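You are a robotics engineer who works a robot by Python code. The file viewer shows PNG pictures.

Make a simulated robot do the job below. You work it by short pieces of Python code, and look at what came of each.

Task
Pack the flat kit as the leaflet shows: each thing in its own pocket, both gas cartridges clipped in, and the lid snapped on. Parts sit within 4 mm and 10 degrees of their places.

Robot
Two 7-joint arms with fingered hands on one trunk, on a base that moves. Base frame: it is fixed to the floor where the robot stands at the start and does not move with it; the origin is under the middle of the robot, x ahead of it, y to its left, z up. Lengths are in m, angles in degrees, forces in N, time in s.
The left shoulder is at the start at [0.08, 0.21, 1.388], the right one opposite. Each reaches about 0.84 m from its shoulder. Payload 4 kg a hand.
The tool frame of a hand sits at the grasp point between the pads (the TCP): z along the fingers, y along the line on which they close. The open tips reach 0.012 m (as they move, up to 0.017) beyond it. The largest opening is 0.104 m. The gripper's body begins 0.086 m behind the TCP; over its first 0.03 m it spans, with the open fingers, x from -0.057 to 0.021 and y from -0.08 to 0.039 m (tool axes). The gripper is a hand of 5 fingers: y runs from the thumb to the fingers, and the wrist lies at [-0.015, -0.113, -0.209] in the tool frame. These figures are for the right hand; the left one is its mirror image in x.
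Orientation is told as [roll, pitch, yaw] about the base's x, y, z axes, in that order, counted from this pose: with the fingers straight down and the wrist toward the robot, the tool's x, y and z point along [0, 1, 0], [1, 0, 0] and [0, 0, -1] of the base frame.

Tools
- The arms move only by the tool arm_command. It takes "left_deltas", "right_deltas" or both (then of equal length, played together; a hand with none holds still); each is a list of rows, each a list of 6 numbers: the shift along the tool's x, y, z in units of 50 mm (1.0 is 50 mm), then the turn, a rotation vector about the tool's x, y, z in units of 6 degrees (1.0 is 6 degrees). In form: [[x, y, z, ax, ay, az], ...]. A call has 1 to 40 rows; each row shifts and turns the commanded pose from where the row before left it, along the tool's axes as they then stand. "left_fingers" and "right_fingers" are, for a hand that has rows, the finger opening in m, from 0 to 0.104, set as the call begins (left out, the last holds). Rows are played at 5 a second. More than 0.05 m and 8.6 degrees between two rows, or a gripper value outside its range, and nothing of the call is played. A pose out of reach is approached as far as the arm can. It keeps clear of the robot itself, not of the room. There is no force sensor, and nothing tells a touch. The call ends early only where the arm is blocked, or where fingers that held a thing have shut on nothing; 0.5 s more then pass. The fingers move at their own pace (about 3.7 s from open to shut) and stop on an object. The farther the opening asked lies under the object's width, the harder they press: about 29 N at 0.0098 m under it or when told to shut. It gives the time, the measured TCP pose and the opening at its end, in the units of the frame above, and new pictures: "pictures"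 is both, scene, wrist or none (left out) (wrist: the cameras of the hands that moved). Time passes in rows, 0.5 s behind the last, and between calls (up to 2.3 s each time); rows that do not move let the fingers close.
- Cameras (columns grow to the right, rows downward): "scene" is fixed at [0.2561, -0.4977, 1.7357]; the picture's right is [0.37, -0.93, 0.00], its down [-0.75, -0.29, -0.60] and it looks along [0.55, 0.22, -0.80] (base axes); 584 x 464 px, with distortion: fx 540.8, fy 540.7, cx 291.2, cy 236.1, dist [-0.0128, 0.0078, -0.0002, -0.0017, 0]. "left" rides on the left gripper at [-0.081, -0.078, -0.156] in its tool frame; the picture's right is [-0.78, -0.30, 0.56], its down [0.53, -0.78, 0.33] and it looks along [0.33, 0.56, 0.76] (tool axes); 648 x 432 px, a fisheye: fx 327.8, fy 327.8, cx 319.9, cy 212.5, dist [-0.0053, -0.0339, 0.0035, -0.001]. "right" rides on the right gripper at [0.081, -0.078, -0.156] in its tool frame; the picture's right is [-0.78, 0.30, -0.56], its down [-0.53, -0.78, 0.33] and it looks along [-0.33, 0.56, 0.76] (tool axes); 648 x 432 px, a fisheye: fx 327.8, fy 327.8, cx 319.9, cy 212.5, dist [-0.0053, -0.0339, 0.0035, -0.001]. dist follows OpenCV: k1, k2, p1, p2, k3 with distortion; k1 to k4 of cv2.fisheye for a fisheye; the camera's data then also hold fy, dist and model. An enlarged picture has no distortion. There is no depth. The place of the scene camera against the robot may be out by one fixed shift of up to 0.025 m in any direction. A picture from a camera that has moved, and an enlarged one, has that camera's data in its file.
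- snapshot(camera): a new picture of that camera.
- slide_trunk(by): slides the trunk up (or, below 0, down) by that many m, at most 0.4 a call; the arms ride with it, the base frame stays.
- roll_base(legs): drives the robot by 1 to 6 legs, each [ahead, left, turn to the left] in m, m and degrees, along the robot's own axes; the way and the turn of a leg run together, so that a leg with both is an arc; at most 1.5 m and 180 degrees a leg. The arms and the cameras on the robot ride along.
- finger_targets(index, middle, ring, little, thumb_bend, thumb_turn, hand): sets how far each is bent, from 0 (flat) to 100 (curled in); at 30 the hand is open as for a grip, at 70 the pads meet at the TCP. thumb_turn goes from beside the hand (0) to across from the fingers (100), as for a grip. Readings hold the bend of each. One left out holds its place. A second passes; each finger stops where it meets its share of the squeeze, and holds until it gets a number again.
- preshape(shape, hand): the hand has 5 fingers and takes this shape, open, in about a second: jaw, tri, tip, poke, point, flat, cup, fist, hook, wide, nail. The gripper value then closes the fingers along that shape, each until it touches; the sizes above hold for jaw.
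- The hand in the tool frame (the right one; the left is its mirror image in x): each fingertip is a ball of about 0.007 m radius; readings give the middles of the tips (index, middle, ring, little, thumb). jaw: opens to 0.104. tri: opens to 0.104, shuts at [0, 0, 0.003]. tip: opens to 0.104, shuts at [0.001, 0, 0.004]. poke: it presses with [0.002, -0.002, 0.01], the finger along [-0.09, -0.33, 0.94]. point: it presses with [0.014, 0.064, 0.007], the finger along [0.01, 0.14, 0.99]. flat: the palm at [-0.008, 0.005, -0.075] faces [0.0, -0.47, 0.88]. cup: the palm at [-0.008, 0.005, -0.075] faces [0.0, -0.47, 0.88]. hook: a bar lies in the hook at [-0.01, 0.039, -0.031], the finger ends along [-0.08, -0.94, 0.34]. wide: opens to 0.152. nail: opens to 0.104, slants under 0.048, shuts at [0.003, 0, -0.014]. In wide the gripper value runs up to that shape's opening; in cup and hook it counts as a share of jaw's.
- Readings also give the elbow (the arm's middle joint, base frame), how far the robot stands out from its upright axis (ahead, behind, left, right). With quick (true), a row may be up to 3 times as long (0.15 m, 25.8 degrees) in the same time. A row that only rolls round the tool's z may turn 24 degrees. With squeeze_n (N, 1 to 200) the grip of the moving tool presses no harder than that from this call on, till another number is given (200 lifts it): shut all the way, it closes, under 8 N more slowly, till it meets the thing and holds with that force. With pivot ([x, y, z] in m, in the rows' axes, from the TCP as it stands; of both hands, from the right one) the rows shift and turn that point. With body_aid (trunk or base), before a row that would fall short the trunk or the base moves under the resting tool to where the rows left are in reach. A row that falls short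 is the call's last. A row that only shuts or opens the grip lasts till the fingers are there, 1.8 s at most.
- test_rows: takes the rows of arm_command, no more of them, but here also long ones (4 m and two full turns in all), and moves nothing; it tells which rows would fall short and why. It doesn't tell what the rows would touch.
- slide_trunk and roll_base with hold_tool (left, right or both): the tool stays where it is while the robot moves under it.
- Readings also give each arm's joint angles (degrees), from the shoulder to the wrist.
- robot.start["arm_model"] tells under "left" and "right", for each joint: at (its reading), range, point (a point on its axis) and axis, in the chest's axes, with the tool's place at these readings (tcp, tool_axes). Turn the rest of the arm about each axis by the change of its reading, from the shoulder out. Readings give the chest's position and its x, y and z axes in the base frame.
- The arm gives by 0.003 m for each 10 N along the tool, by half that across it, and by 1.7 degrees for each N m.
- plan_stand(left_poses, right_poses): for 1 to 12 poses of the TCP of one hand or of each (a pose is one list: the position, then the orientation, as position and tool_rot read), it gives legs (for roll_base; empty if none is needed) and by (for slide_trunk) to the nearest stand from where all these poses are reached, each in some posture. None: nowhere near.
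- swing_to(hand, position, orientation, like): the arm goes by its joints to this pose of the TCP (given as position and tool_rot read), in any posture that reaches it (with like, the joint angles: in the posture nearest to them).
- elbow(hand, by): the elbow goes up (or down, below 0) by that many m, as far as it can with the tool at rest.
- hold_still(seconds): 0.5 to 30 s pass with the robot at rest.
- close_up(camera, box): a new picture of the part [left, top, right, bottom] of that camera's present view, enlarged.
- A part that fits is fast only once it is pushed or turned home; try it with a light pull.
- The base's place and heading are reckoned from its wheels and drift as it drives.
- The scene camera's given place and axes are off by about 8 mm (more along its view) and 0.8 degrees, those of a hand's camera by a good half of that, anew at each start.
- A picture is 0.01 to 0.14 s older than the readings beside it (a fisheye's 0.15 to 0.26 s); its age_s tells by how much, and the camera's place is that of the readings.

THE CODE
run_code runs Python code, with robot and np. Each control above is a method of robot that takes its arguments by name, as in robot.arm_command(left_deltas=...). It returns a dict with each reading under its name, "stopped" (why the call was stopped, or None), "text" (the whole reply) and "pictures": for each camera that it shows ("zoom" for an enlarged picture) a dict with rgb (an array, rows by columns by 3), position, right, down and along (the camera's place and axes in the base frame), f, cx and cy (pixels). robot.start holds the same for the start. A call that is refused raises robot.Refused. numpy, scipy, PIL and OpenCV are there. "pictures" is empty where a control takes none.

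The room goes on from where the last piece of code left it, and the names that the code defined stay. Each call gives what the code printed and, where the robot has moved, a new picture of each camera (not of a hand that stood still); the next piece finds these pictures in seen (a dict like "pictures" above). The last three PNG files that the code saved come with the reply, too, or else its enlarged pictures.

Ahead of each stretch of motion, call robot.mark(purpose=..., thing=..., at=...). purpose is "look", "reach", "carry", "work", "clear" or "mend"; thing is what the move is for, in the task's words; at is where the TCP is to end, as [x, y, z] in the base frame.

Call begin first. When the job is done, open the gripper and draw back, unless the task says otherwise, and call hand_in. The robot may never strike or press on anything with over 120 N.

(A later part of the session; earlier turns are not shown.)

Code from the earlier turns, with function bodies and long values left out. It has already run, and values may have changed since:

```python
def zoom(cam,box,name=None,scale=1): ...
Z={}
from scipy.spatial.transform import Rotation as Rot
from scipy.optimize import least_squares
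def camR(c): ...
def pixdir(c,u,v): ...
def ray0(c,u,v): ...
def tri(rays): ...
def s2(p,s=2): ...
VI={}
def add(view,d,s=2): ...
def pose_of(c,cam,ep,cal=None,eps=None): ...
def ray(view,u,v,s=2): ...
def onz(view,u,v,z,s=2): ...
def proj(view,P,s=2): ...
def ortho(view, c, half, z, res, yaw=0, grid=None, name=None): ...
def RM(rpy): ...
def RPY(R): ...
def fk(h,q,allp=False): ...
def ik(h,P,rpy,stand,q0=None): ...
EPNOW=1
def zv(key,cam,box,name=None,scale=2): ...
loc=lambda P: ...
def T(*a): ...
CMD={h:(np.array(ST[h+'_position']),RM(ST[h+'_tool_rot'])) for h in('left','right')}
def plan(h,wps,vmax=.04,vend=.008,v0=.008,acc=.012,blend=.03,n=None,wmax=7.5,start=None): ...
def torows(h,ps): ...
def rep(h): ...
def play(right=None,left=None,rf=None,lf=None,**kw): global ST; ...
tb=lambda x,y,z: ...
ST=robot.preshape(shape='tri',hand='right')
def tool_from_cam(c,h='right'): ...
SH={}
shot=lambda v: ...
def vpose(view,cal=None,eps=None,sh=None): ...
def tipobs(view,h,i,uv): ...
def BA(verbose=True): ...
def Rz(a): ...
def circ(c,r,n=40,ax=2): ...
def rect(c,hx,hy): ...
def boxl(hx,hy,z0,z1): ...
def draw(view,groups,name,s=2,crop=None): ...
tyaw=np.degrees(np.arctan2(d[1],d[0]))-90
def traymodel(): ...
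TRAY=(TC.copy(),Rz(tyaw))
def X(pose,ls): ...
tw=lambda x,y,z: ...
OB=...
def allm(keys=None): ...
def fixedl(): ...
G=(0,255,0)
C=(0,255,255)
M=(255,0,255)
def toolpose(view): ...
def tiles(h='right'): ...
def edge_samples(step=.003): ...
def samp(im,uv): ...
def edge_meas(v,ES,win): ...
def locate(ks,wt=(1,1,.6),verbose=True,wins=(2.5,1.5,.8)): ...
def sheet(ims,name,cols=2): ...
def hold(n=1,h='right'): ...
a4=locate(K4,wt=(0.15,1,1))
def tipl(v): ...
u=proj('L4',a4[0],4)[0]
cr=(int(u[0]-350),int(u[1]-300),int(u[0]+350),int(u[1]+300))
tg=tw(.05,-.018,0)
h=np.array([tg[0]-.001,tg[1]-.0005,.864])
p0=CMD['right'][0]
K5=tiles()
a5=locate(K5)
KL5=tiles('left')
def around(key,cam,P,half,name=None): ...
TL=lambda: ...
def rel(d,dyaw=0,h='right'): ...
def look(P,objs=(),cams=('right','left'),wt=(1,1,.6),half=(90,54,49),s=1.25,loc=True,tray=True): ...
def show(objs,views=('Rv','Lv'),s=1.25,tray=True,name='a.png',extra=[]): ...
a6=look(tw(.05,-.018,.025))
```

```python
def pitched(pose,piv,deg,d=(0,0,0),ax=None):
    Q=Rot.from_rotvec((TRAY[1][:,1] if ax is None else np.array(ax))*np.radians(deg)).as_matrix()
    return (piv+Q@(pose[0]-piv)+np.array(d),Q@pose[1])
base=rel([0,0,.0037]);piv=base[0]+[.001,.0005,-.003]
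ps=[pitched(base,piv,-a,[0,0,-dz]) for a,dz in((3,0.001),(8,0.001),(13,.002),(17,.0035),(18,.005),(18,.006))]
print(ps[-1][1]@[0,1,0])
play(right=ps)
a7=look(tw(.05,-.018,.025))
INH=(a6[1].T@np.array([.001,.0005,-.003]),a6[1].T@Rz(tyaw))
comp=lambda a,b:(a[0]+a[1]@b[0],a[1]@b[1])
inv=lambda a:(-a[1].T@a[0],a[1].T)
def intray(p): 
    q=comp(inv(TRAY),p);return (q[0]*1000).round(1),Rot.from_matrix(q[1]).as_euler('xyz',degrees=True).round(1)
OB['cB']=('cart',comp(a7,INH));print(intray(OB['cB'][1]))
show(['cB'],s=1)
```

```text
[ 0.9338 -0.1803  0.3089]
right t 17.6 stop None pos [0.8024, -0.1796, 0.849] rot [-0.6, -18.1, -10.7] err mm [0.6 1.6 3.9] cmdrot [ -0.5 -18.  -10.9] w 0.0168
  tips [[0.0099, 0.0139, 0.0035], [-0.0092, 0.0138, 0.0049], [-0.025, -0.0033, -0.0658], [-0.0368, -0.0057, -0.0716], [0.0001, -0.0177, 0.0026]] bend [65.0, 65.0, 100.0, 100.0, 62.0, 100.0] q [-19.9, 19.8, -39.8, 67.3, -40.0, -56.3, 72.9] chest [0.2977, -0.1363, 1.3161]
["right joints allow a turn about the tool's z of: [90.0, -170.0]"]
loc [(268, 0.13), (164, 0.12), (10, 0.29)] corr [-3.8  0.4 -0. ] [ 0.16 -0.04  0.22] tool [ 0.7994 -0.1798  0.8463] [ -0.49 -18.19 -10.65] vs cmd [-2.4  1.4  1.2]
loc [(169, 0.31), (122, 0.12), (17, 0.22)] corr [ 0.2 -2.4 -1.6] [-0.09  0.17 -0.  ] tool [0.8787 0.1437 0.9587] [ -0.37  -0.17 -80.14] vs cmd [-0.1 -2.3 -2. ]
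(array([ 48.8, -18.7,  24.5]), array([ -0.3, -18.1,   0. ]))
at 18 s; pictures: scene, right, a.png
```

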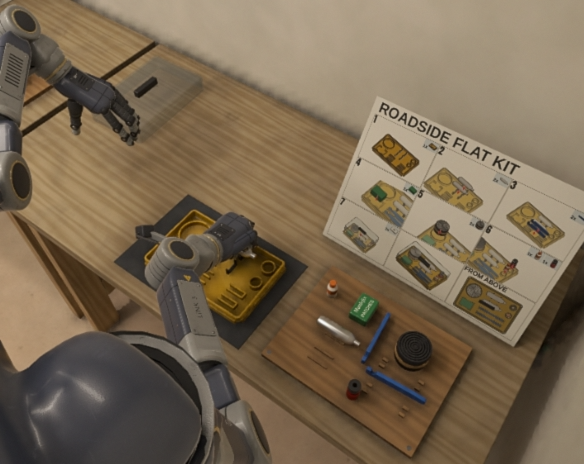

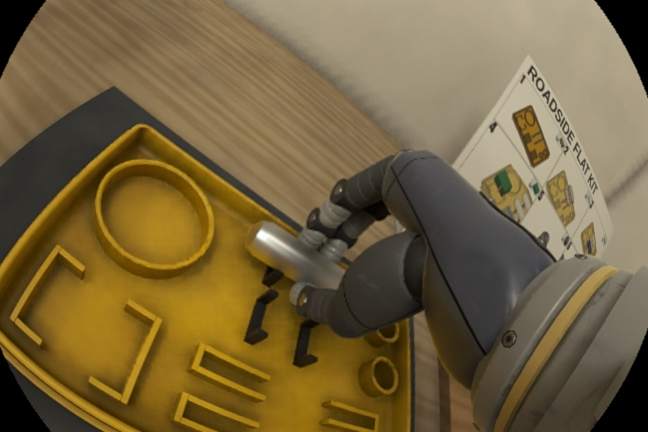

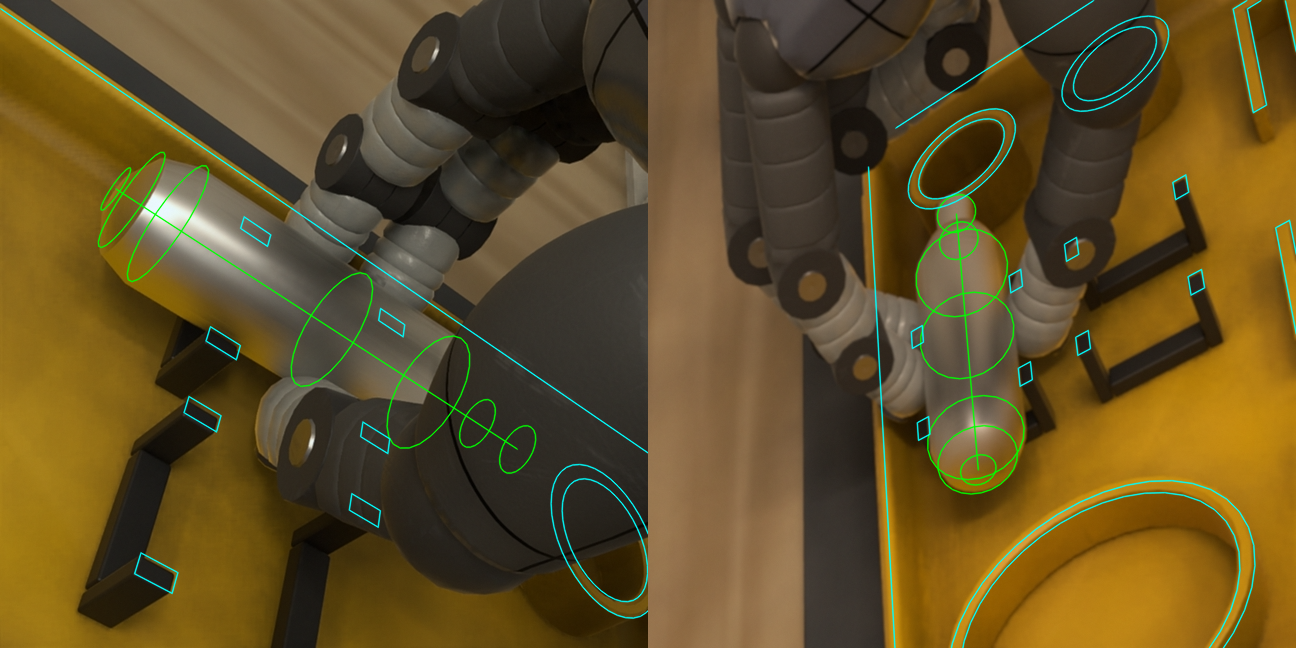

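```python
tr=lambda x,y,z:TRAY[1]@np.array([x,y,z])
play(right=[rel(tr(.001,.0005,.0003))]*4+[rel(tr(.001,.0005,z)) for z in(.003,.008,.013,.017,.019)],rf=.026)
a8=look(tw(.05,-.018,.025),cams=('right','left','scene'))
OB['cB']=('cart',(tw(.05,-.018,.018),TRAY[1]))
show(['cB'],('Rv','Lv','Sv'),s=1)
```

```text
right t 19.8 stop None pos [0.8029, -0.1802, 0.8664] rot [-0.6, -18.1, -10.7] err mm [0.  0.7 2.3] cmdrot [ -0.5 -18.  -10.9] w 0.0244
  tips [[0.0092, 0.0204, 0.004], [-0.0091, 0.0197, 0.0041], [-0.0251, -0.005, -0.0581], [-0.0351, -0.0075, -0.0616], [-0.0006, -0.0208, 0.0031]] bend [59.0, 60.0, 96.0, 96.0, 61.0, 100.0] q [-19.5, 19.9, -39.3, 70.7, -38.3, -58.4, 69.5] chest [0.2977, -0.1363, 1.3161]
["right joints allow a turn about the tool's z of: [100.0, -180.0]"]
loc [(286, 0.16), (185, 0.09), (18, 0.16)] corr [-2.9 -0.8 -1.7] [ 0.08 -0.01  0.16] tool [ 0.8005 -0.1797  0.8642] [ -0.51 -18.07 -10.62] vs cmd [-2.4  1.1  0.1]
loc [(182, 0.36), (128, 0.09), (16, 0.35)] corr [-0.7 -2.5 -1.9] [-0.12  0.02 -0.01] tool [0.8781 0.1435 0.9587] [ -0.23  -0.24 -80.15] vs cmd [-0.6 -2.4 -2. ]
at 20 s; pictures: scene, right, a.png
```

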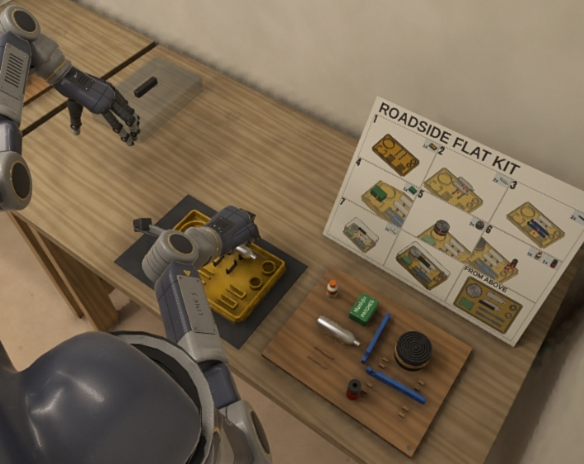

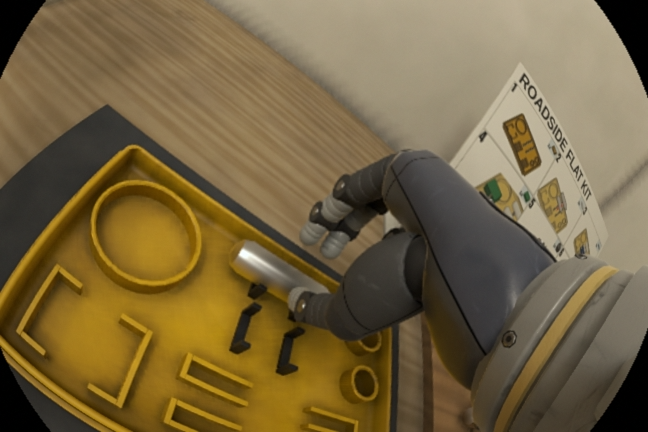

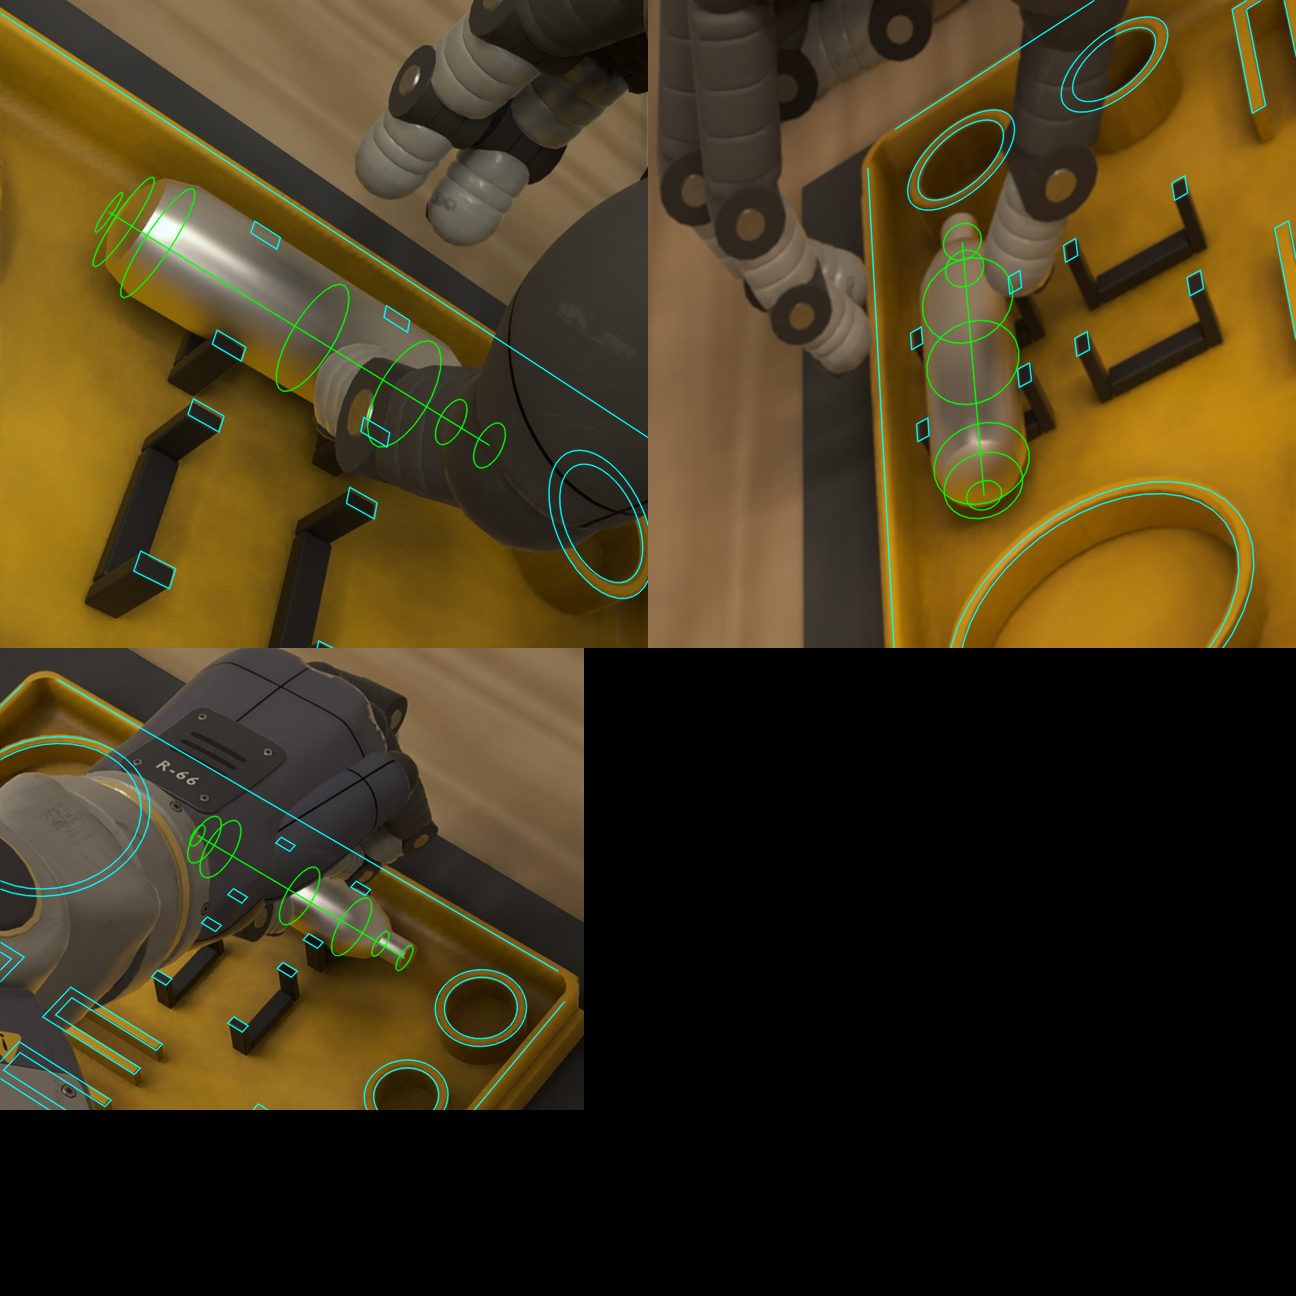

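```python
Z['Lpre']=Z['Lv'];VI['Lpre']=VI['Lv'];Z['Spre']=Z['Sv'];VI['Spre']=VI['Sv']
CMD['right']=a8
YT=tyaw
robot.mark(purpose='work',thing='gas cartridge',at=list(tw(.05,-.018,.031)))
ps=plan('right',[(tw(.05,-.018,.048),YT)],n=7)
ps+=[(tw(.05,-.018,z),RM([0,0,YT])) for z in(.045,.042,.039,.036,.033,.031,.031)]
play(right=ps,rf=.002,squeeze_n=25)
a9=look(tw(.05,-.018,.025));print(intray(a9))
show(['cB'],s=1)
```

```text
right t 22.8 stop None pos [0.8061, -0.1783, 0.8629] rot [0.4, -0.2, -12.4] err mm [ 3.4  0.7 12.7] cmdrot [  0.    0.  -12.4] w 0.0001
  tips [[0.0089, 0.0005, 0.0039], [-0.0084, 0.0024, 0.0028], [-0.0254, -0.0063, -0.0587], [-0.0358, -0.0084, -0.0649], [-0.0008, -0.0049, 0.0019]] bend [70.0, 71.0, 98.0, 99.0, 71.0, 100.0] q [-21.4, 29.9, -33.3, 64.9, -13.8, -67.0, 55.6] chest [0.294, -0.1366, 1.3177]
["right joints allow a turn about the tool's z of: [70.0, -120.0]"]
loc [(213, 0.21), (191, 0.16), (14, 0.32)] corr [-2.8 -0.5 -0.6] [ 0.09 -0.    0.09] tool [ 0.8041 -0.1779  0.8615] [  0.49  -0.42 -12.25] vs cmd [ 1.4  1.1 11.3]
loc [(186, 0.28), (127, 0.13), (24, 0.23)] corr [-0.8 -2.4 -2.4] [-0.18  0.14  0.01] tool [0.8768 0.1437 0.9592] [ -0.29  -0.24 -80.14] vs cmd [-2.  -2.3 -1.5]
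(array([ 51.1, -16.6,  42.3]), array([179.6,  -0.5,  90.2]))
at 23 s; pictures: scene, right, a.png
```

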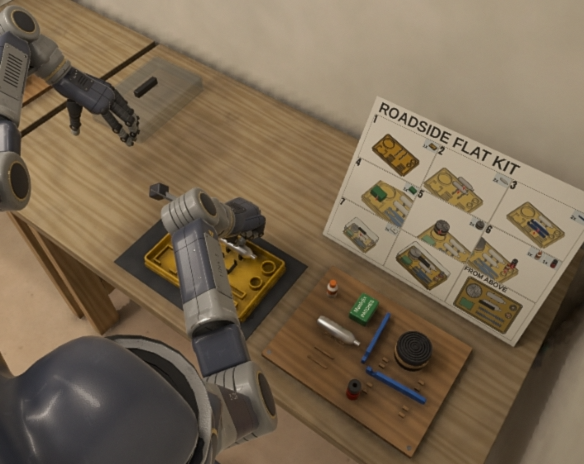

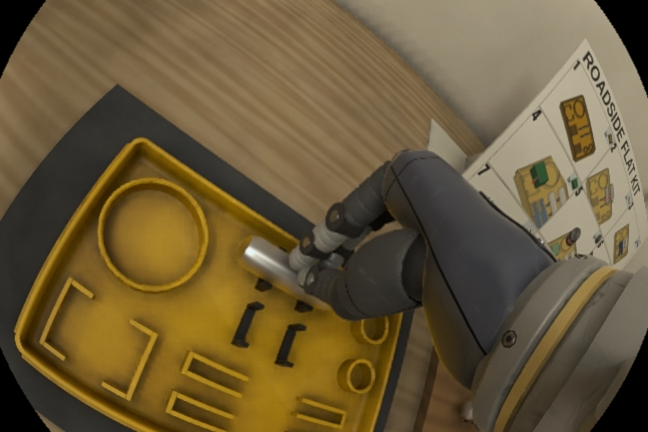

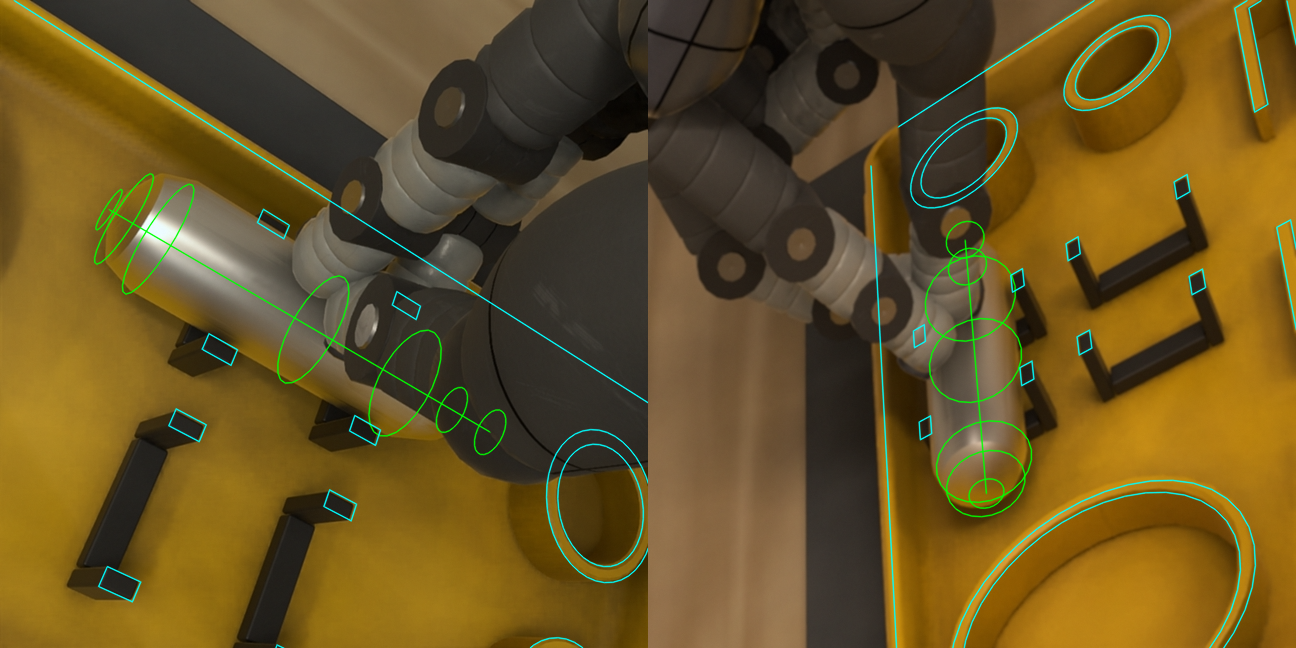

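```python
around('Sv','scene',tw(.05,-.018,.025),49)
def clipl():
    L=[]
    for x in(.05,.01):
        for y in(-.002,-.034): L+=[l+[x,y,0] for l in boxl(.0115,.003,.004,.009)]
    return X(TRAY,L)
def cropat(v,P,half,groups=[],s=3):
    u=proj(v,P,s)[0];return draw(v,groups,None,s=s,crop=(int(u[0]-half[0]),int(u[1]-half[1]),int(u[0]+half[0]),int(u[1]+half[1])))
OB['cB']=('cart',(tw(.05,-.0185,.020),TRAY[1]))
sheet([cropat(v,P,(330,260),[(allm(['cB']),G),(clipl()[12:],C)]) for v,P in(('Lpre',tw(.035,.005,.015)),('Lv',tw(.035,.005,.015)),('Spre',tw(.035,-.04,.015)),('Sv',tw(.035,-.04,.015)))],'a.png')
around('Rz','right',tw(.035,-.002,.012),54);draw('Rz',[(clipl(),C),(allm(['cB']),G)],'b.png',s=1.3)
```

```text
at 23 s; pictures: a.png, b.png
```

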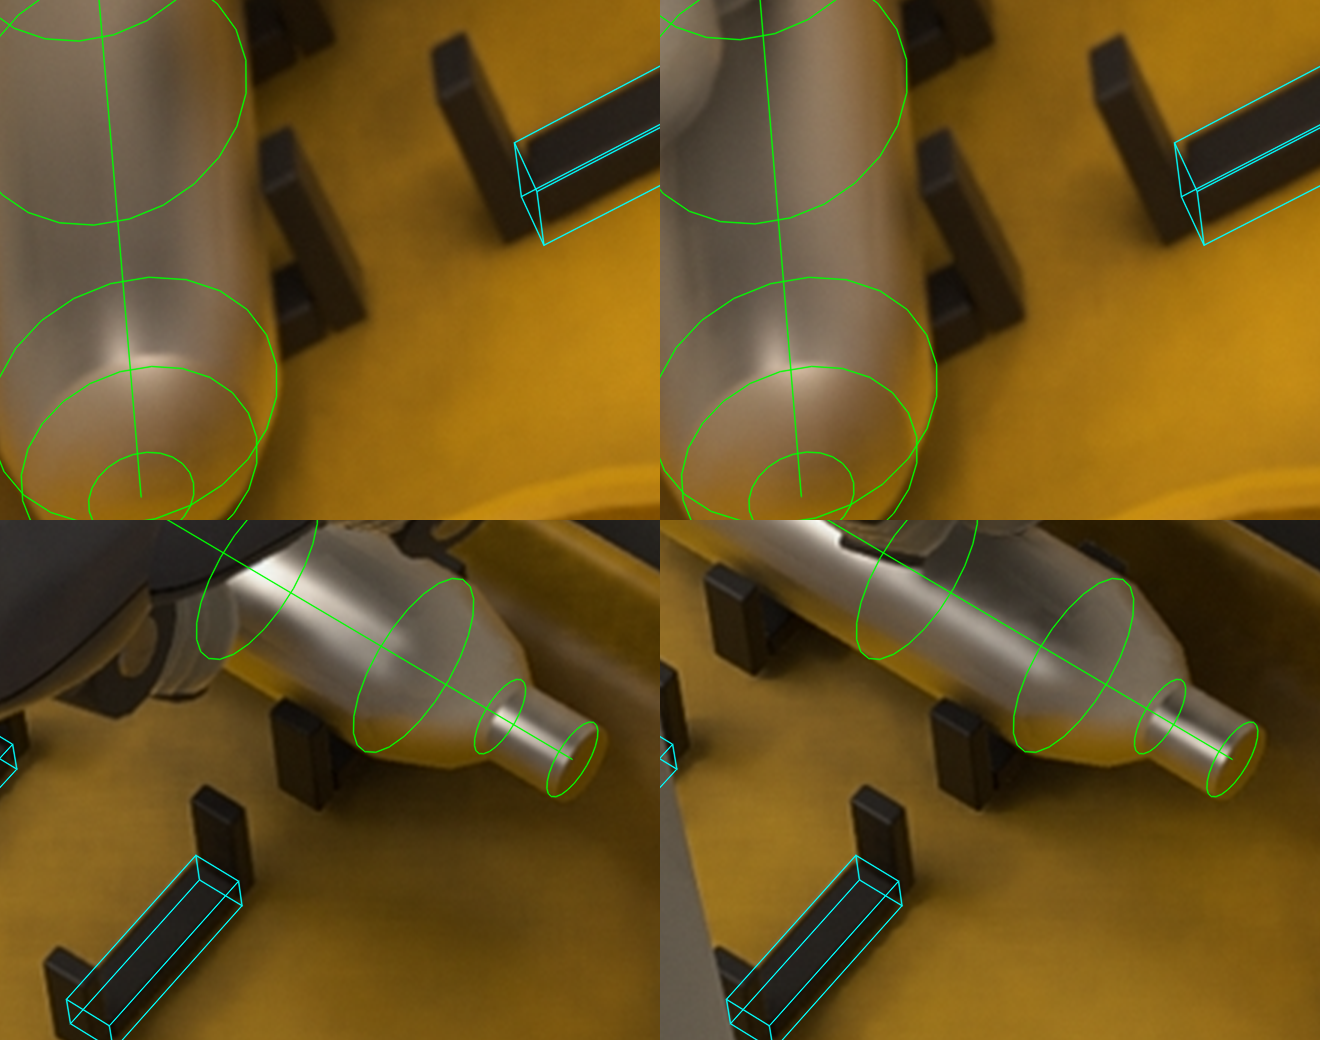

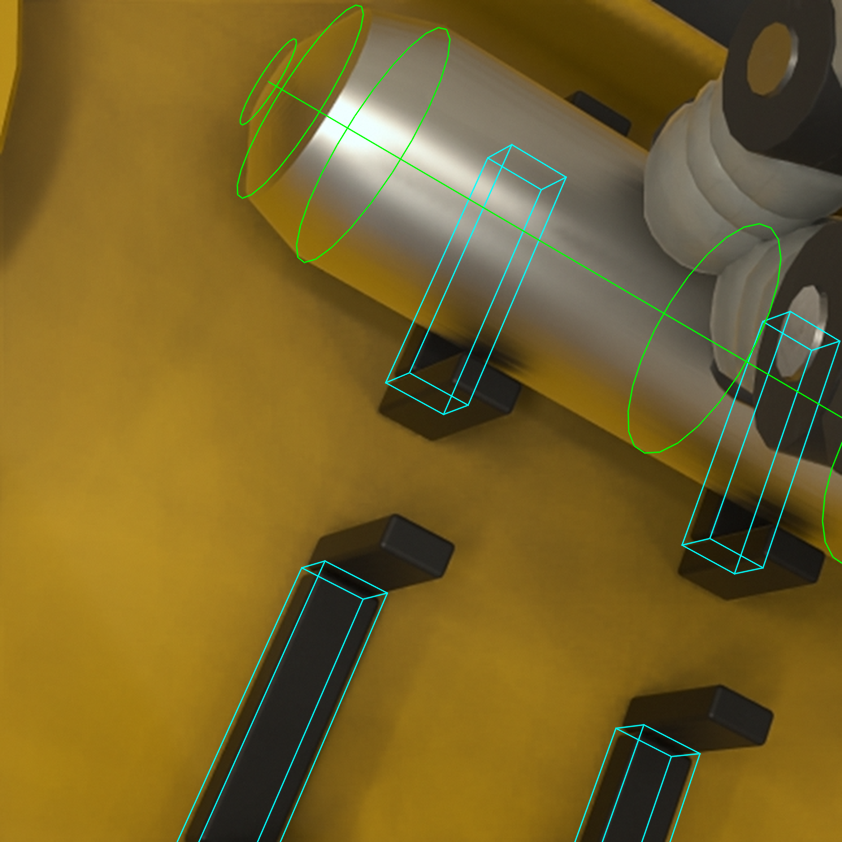

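```python
def tpose(x,y,z,pitch=0,back=0,yaw=0):
    R=Rz(yaw)@Rot.from_rotvec(TRAY[1][:,1]*np.radians(-pitch)).as_matrix()@RM([0,0,YT])
    return (tw(x,y,z)-R[:,2]*back,R)
ps=plan('right',[tpose(.05,-.018,.046)],n=3)
play(right=ps)
ps=plan('right',[tpose(.05,-.018,.02,22,.024),tpose(.05,-.018,.02,22,.0058)],vmax=.008,v0=.004,vend=.003,wmax=4.5,blend=.006)
play(right=ps,rf=.028)
play(right=hold(1),rf=.008,squeeze_n=5)
a10=look(tw(.05,-.018,.025),cams=('right','left','scene'));print(intray(a10))
for k in 'RLS': Z[k+'pre']=Z[k+'v'];VI[k+'pre']=VI[k+'v']
play(right=[rel([0,0,z]) for z in(.001,.002,.003,.004)])
a11=look(tw(.05,-.018,.025),cams=('right','left','scene'),wt=(0.1,1,1));print(intray(a11))
show(['cB'],('Lpre','Lv','Spre','Sv'),s=1)
```

```text
right t 23.8 stop None pos [0.8054, -0.1791, 0.8672] rot [0.0, 0.1, -12.5] err mm [ 2.7 -0.1  2. ] cmdrot [  0.    0.  -12.4] w 0.0001
  tips [[0.0072, 0.0001, 0.0042], [-0.0094, 0.0031, 0.0042], [-0.0254, -0.0063, -0.0587], [-0.0358, -0.0084, -0.0649], [-0.0011, -0.005, 0.0027]] bend [70.0, 71.0, 98.0, 99.0, 70.0, 100.0] q [-21.3, 29.6, -33.2, 66.6, -13.8, -68.7, 55.0] chest [0.2983, -0.1376, 1.3171]
["right joints allow a turn about the tool's z of: [70.0, -120.0]"]
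right t 26.1 stop None pos [0.803, -0.178, 0.848] rot [0.0, -22.0, -12.4] err mm [2.5 0.6 3.4] cmdrot [  0.  -22.  -12.4] w 0.028
  tips [[0.0083, 0.0208, 0.0037], [-0.0077, 0.021, 0.0046], [-0.025, -0.0072, -0.0563], [-0.0378, -0.0079, -0.0621], [0.0014, -0.0216, 0.0032]] bend [59.0, 59.0, 95.0, 96.0, 59.0, 100.0] q [-21.7, 19.1, -39.4, 65.5, -46.8, -55.9, 79.9] chest [0.2978, -0.1374, 1.3172]
["right joints allow a turn about the tool's z of: [100.0, -180.0]"]
right t 27.1 stop None pos [0.8038, -0.1791, 0.8463] rot [0.0, -22.0, -12.4] err mm [ 3.3 -0.5  1.7] cmdrot [  0.  -22.  -12.4] w 0.0164
  tips [[0.0082, 0.0152, 0.0034], [-0.0081, 0.0148, 0.0044], [-0.0245, -0.0066, -0.0594], [-0.0359, -0.008, -0.0652], [-0.0001, -0.0183, 0.0034]] bend [64.0, 64.0, 98.0, 99.0, 63.0, 100.0] q [-21.7, 19.1, -39.5, 65.4, -46.8, -56.0, 80.0] chest [0.2978, -0.1375, 1.3172]
["right joints allow a turn about the tool's z of: [100.0, -180.0]"]
loc [(71, 0.2), (38, 0.06), (9, 0.08)] corr [ 1.4  0.2 -1.7] [0.1  0.16 0.23] tool [ 0.8051 -0.179   0.8442] [ -0.08 -21.83 -12.3 ] vs cmd [ 4.6 -0.4 -0.3]
loc [(147, 0.35), (126, 0.12), (35, 0.24)] corr [-1.2 -2.2 -1.3] [-0.08 -0.05 -0.02] tool [0.878  0.1432 0.9593] [ -0.16  -0.16 -80.2 ] vs cmd [-0.8 -2.7 -1.4]
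(array([ 52.4, -17.4,  25. ]), array([158.2,   0.1,  90.1]))
right t 28.2 stop None pos [0.8034, -0.1775, 0.8492] rot [0.0, -22.0, -12.4] err mm [2.9 1.1 0.6] cmdrot [  0.  -22.  -12.4] w 0.0162
  tips [[0.0095, 0.0149, 0.0039], [-0.0081, 0.0148, 0.0044], [-0.0251, -0.0065, -0.0634], [-0.037, -0.006, -0.069], [-0.0001, -0.0183, 0.0034]] bend [64.0, 64.0, 100.0, 100.0, 63.0, 100.0] q [-21.7, 19.1, -39.4, 66.0, -46.5, -56.4, 79.5] chest [0.2984, -0.1376, 1.3172]
["right joints allow a turn about the tool's z of: [100.0, -190.0]"]
loc [(43, 0.36), (50, 0.0)] corr [-1.2 -0.7 -0.8] [-0.26  0.42  0.24] tool [ 0.8023 -0.1792  0.8491] [ -0.47 -21.65 -12.08] vs cmd [ 1.7 -0.6  0.5]
loc [(137, 0.34), (129, 0.11), (26, 0.18)] corr [-2.2 -2.6 -0.8] [ 0.04 -0.17  0.05] tool [0.8777 0.1433 0.9598] [ -0.03  -0.06 -80.12] vs cmd [-1.1 -2.7 -0.9]
(array([ 49.6, -18.2,  29.9]), array([158.4,   0.4,  90.2]))
at 28 s; pictures: scene, right, a.png
```

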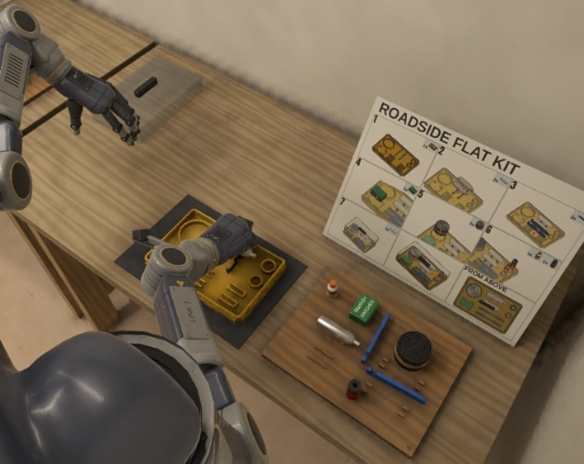

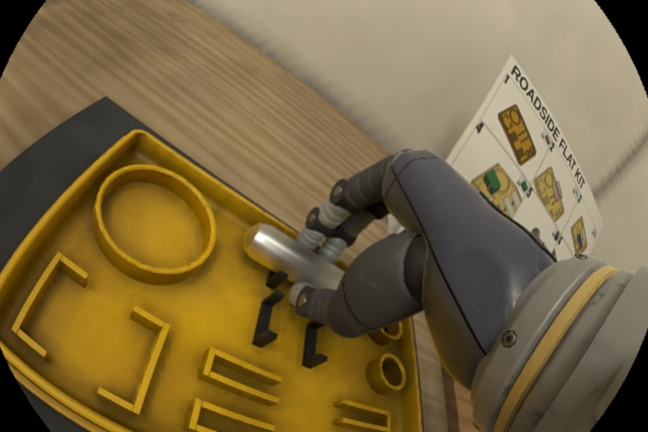

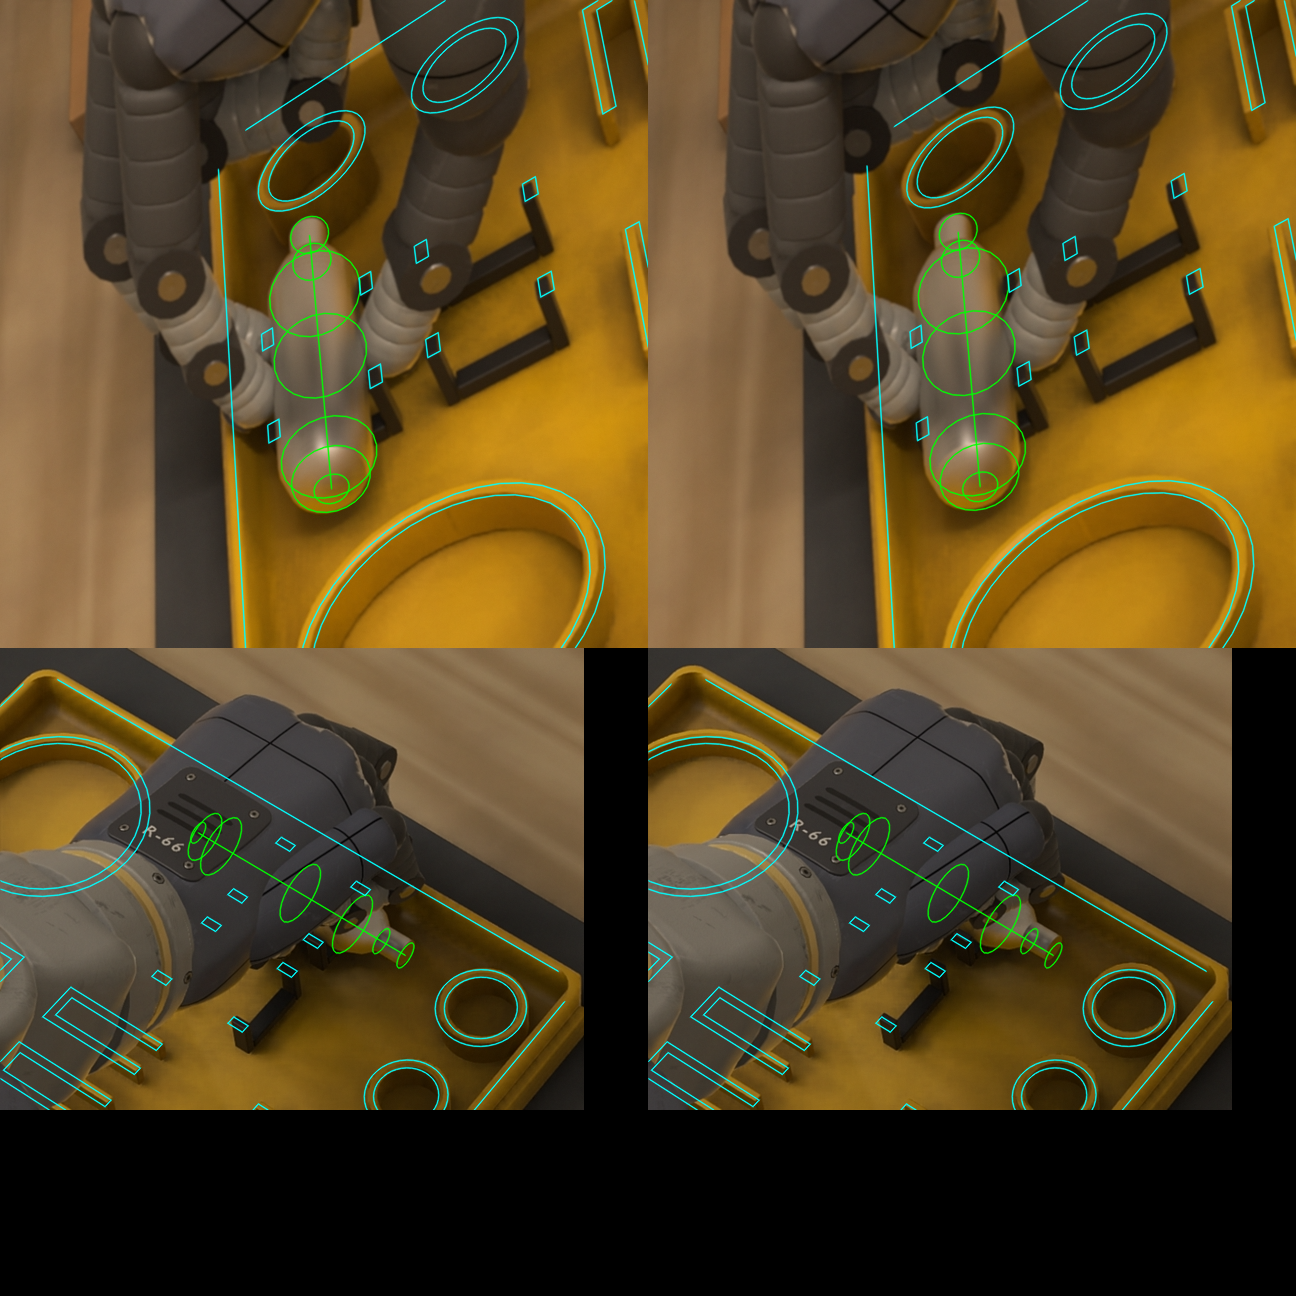

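```python
play(right=[rel([0,0,z]) for z in(-.0015,-.003,-.004)])
gA=OB['cA'][1][0]+Rz(-13.4)@[0.0005,-.0005,.0055]
robot.mark(purpose='clear',thing='gas cartridge',at=list(tw(.04,-.018,.07)))
play(right=hold(1),rf=.028)
robot.mark(purpose='reach',thing='second gas cartridge',at=list(gA))
zt=CMD['right'][1][:,2]
ps=plan('right',[rel(-zt*.012+[0,0,.04]),(gA+[0,0,.065],-13.4),(gA+[0,0,.028],-13.4)],vmax=.035,v0=.005,vend=.005,acc=.008,blend=.025)
play(right=ps)
import inspect
def locate(ks,wt=(1,1,.6),verbose=True,wins=(5,2.5,1.5,.8)):
    ES=edge_samples();key=shot(ks[0]);SH[key]=np.array([-.002,-.001,-.0007,0,0,.002]) if key[0]=='right' else np.array([0,-.0025,-.0017,0,0,0])
    x00=SH[key].copy()
    for win in wins:
        ms=[m for v in ks for m in edge_meas(v,ES,win)]
        grp={v:(np.array([m[1] for m in ms if m[0]==v]),np.array([m[2] for m in ms if m[0]==v]),np.array([m[3] for m in ms if m[0]==v])) for v in {m[0] for m in ms}}
        kk=np.concatenate([ES[3][g[0]] for g in grp.values()])
        def f(x,raw=False):
            SH[key]=x;e=np.concatenate([((proj(v,ES[0][I],1)-U)*Nn).sum(1) for v,(I,U,Nn) in grp.items()])
            return e if raw else np.r_[e*np.array(wt)[kk]/.25,(x-x00)/np.array([.001]*3+[.002]*3)]
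        x=least_squares(f,SH[key].copy(),loss='cauchy',f_scale=max(1,win*1.2),x_scale=.001).x;e=f(x,True)
    if verbose:
        a,b=toolpose(ks[0])
        print('loc',[(int((kk==k).sum()),round(float(np.median(np.abs(e[kk==k]))),2)) for k in range(3) if (kk==k).any()],'corr',(x[:3]*1000).round(1),np.degrees(x[3:]).round(2),'tool',a,RPY(b).round(2),'vs cmd',((a-CMD[VI[ks[0]][0]][0])*1000).round(1))
    return toolpose(ks[0])
def fit_tray(views,wins=(3,1.5,.8),dof=(1,1,0,1),apply=True):
    global TRAY
    T0=TRAY
    for win in wins:
        ES=edge_samples();ms=[m for v in views for m in edge_meas(v,ES,win) if ES[3][m[1]]==0]
        grp={v:(np.array([m[1] for m in ms if m[0]==v]),np.array([m[2] for m in ms if m[0]==v]),np.array([m[3] for m in ms if m[0]==v])) for v in {m[0] for m in ms}}
        def f(x):
            y=x*dof;P=(ES[0]-TRAY[0])@Rz(y[3]).T+TRAY[0]+y[:3]/1000
            return np.r_[np.concatenate([((proj(v,P[I],1)-U)*Nn).sum(1) for v,(I,U,Nn) in grp.items()])/.25,x*.01]
        x=least_squares(f,np.zeros(4),loss='cauchy').x*dof;e=f(x)*.25
        TRAY=(TRAY[0]+x[:3]/1000,Rz(x[3])@TRAY[1])
    out=TRAY;TRAY=T0;print('tray n',len(e),'med',np.median(np.abs(e)).round(2),'shift',intray(out))
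    if apply: TRAY=out
    return out
Tref=fit_tray(['tray'],apply=False);TB=comp(inv(Tref),TRAY)
def track_tray():
    global TRAY,YT
    zv('St','scene',[135,200,295,330]);t=fit_tray(['St'],apply=False);n=comp(t,TB);print('moved',intray(n));TRAY=n;YT=np.degrees(np.arctan2(TRAY[1][1,0],TRAY[1][0,0]))
track_tray()
a12=look(gA,wt=(.15,1,1),cams=('right',))
show(['cA','box'],('Rv',),s=1,tray=False,extra=[(tipl('Rv'),M)])
OB['cB']=('cart',(tw(.05,-.0185,.020),TRAY[1]));draw('St',[(allm(['cB']),G),(TL(),C)],'b.png',s=1.5)
```

```text
right t 29.1 stop None pos [0.8032, -0.1779, 0.8463] rot [0.0, -22.0, -12.4] err mm [2.7 0.7 1.7] cmdrot [  0.  -22.  -12.4] w 0.0162
  tips [[0.0095, 0.0149, 0.0039], [-0.0081, 0.0148, 0.0044], [-0.0251, -0.0065, -0.0634], [-0.037, -0.006, -0.069], [-0.0001, -0.0183, 0.0034]] bend [64.0, 64.0, 100.0, 100.0, 63.0, 100.0] q [-21.7, 19.0, -39.4, 65.5, -46.9, -56.0, 80.0] chest [0.2982, -0.1378, 1.3173]
["right joints allow a turn about the tool's z of: [100.0, -180.0]"]
right t 30.3 stop None pos [0.8038, -0.179, 0.8464] rot [0.0, -22.0, -12.4] err mm [ 3.3 -0.4  1.8] cmdrot [  0.  -22.  -12.4] w 0.0289
  tips [[0.0085, 0.0212, 0.0045], [-0.0086, 0.0214, 0.0042], [-0.0251, -0.0065, -0.0634], [-0.037, -0.006, -0.069], [0.0003, -0.023, 0.002]] bend [59.0, 59.0, 100.0, 100.0, 57.0, 100.0] q [-21.7, 19.1, -39.4, 65.6, -46.8, -56.0, 79.8] chest [0.2981, -0.1376, 1.3172]
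["right joints allow a turn about the tool's z of: [100.0, -180.0]"]
right t 33.6 stop None pos [0.7081, -0.4266, 0.8746] rot [0.0, -0.3, -13.4] err mm [ 2.9 -0.4  2. ] cmdrot [  0.    0.  -13.4] w 0.0258
  tips [[0.0085, 0.0212, 0.0045], [-0.0086, 0.0214, 0.0042], [-0.0254, -0.0069, -0.0544], [-0.0362, -0.0075, -0.0621], [0.0002, -0.0219, 0.0032]] bend [59.0, 59.0, 95.0, 96.0, 60.0, 100.0] q [14.4, 0.6, -17.5, 98.5, -1.4, -61.6, 2.6] chest [0.2981, -0.1375, 1.3169]
["right joints allow a turn about the tool's z of: [180.0, -200.0]"]
tray n 254 med 0.15 shift (array([0.1, 0.4, 0. ]), array([ 0. ,  0. , -0.1]))
tray n 240 med 0.16 shift (array([ 1.5, -0.2,  0. ]), array([0., 0., 0.]))
moved (array([ 1.4, -0.6,  0. ]), array([0. , 0. , 0.1]))
loc [(86, 0.28), (63, 0.0), (122, 0.12)] corr [-0.7 -1.6 -1. ] [0.17 0.01 0.18] tool [ 0.7072 -0.4277  0.8734] [  0.16  -0.25 -13.28] vs cmd [ 2.  -1.5  0.8]
at 34 s; pictures: scene, right, a.png, b.png
```

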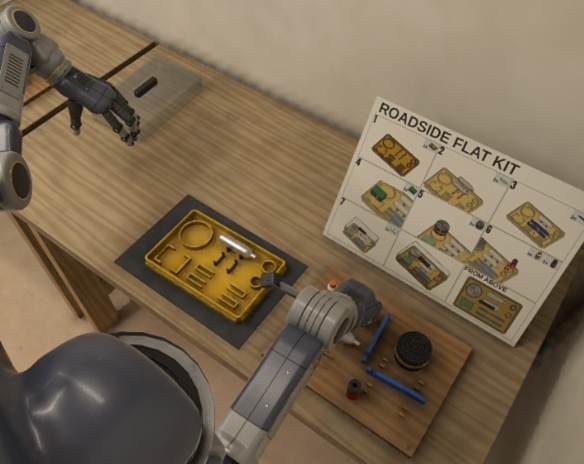

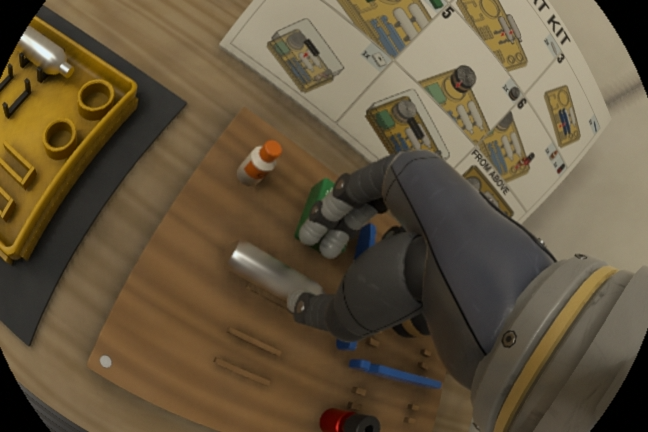

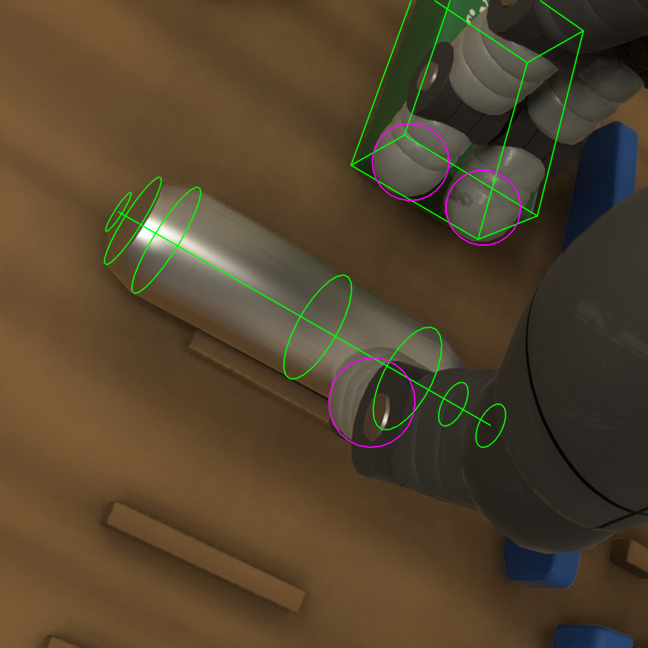

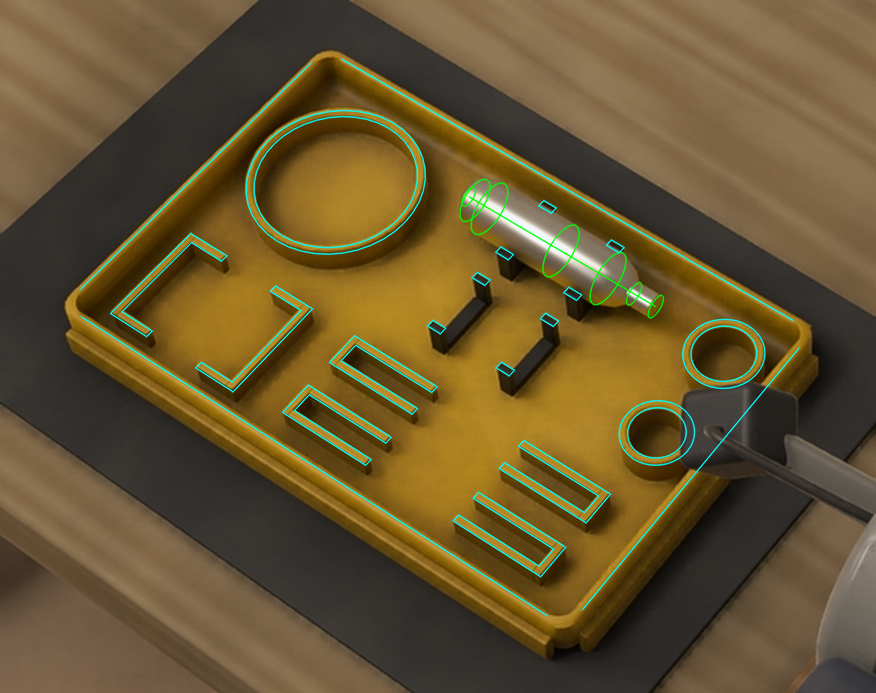

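```python
def gpose(P,yaw,pitch=0,back=0):
    R=Rz(yaw)@RM([0,-pitch,0]);return (np.array(P)-R[:,2]*back,R)
CMD['right']=a12
g=gpose(OB['cA'][1][0]+Rz(-13.4)@[.0008,0,0],-13.0,10,.0062)
play(right=plan('right',[(g[0]+[0,0,.014],g[1]),g],vmax=.01,v0=.005,vend=.004,wmax=5,blend=.006),rf=.032)
play(right=hold(1),rf=.008,squeeze_n=10)
a13=locate(tiles(),wt=(.15,1,1))
assert ST['right_width']>.013
robot.mark(purpose='carry',thing='second gas cartridge',at=list(tpose(.01,-.018,.02,20,.005)[0]))
hv=tpose(.01,-.018,.042,20,.005,yaw=1.2)
play(right=plan('right',[rel([0,0,.062]),(hv[0]+[0,0,.04],hv[1]),hv],vmax=.035,v0=.005,vend=.005,acc=.008))
a14=look(tw(.01,-.018,.03),cams=('right','left','scene'))
OB['cA']=('cart',comp(a14,(INH[0]+[0,0,.001],INH[1])));print(intray(OB['cA'][1]))
show(['cA'],('Rv','Lv','Sv'),s=1)
```

```text
right t 34.7 stop None pos [0.7034, -0.4243, 0.8486] rot [-0.2, -10.2, -13.3] err mm [-1.1  1.2  3.4] cmdrot [  0. -10. -13.] w 0.0296
  tips [[0.0091, 0.023, 0.0041], [-0.0081, 0.0233, 0.0048], [-0.0254, -0.0069, -0.0544], [-0.0362, -0.0075, -0.0621], [-0.0004, -0.023, 0.0026]] bend [58.0, 58.0, 95.0, 96.0, 59.0, 100.0] q [14.9, -8.4, -16.2, 96.4, -2.8, -41.0, 0.5] chest [0.2955, -0.1379, 1.3168]
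["right joints allow a turn about the tool's z of: [160.0, -220.0]"]
right t 35.8 stop None pos [0.7042, -0.4237, 0.8469] rot [-0.2, -9.9, -13.2] err mm [-0.3  1.8  1.7] cmdrot [  0. -10. -13.] w 0.0189
  tips [[0.0089, 0.0166, 0.0038], [-0.0086, 0.0162, 0.0028], [-0.0253, -0.0077, -0.0611], [-0.036, -0.007, -0.0668], [-0.0002, -0.0168, 0.0031]] bend [63.0, 64.0, 99.0, 100.0, 62.0, 100.0] q [14.9, -8.4, -16.2, 96.3, -2.9, -41.1, 0.5] chest [0.2955, -0.138, 1.3167]
["right joints allow a turn about the tool's z of: [160.0, -220.0]"]
loc [(99, 0.42), (57, 0.02), (109, 0.14)] corr [-0.8 -1.8 -0.2] [0.25 0.05 0.11] tool [ 0.7026 -0.4247  0.8451] [ -0.01  -9.92 -13.24] vs cmd [-1.9  0.8 -0.1]
right t 39.1 stop None pos [0.7644, -0.17, 0.866] rot [0.0, -19.5, -11.3] err mm [1.2 0.9 0.1] cmdrot [  0.  -20.  -11.1] w 0.018
  tips [[0.0089, 0.0166, 0.0038], [-0.0077, 0.016, 0.0037], [-0.0248, -0.0044, -0.0659], [-0.037, -0.0055, -0.0701], [-0.0003, -0.0166, 0.0032]] bend [63.0, 63.0, 100.0, 100.0, 63.0, 100.0] q [-14.8, 15.2, -48.8, 76.3, -42.5, -62.4, 74.9] chest [0.2979, -0.1381, 1.3172]
["right joints allow a turn about the tool's z of: [120.0, -240.0]"]
loc [(368, 0.13), (141, 0.09), (20, 0.28)] corr [-4.5  0.8 -1.8] [0.05 0.02 0.17] tool [ 0.7615 -0.169   0.8645] [  0.23 -19.53 -11.19] vs cmd [-1.7  1.9 -1.4]
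loc [(149, 0.3), (147, 0.11), (41, 0.22)] corr [-0.1 -2.2 -1.3] [-0.08  0.14 -0.03] tool [0.8787 0.1433 0.9588] [ -0.37  -0.12 -80.21] vs cmd [-0.  -2.7 -1.9]
(array([  8.4, -15.8,  41.8]), array([  0.5, -19.4,  -0.7]))
at 39 s; pictures: scene, right, a.png
```

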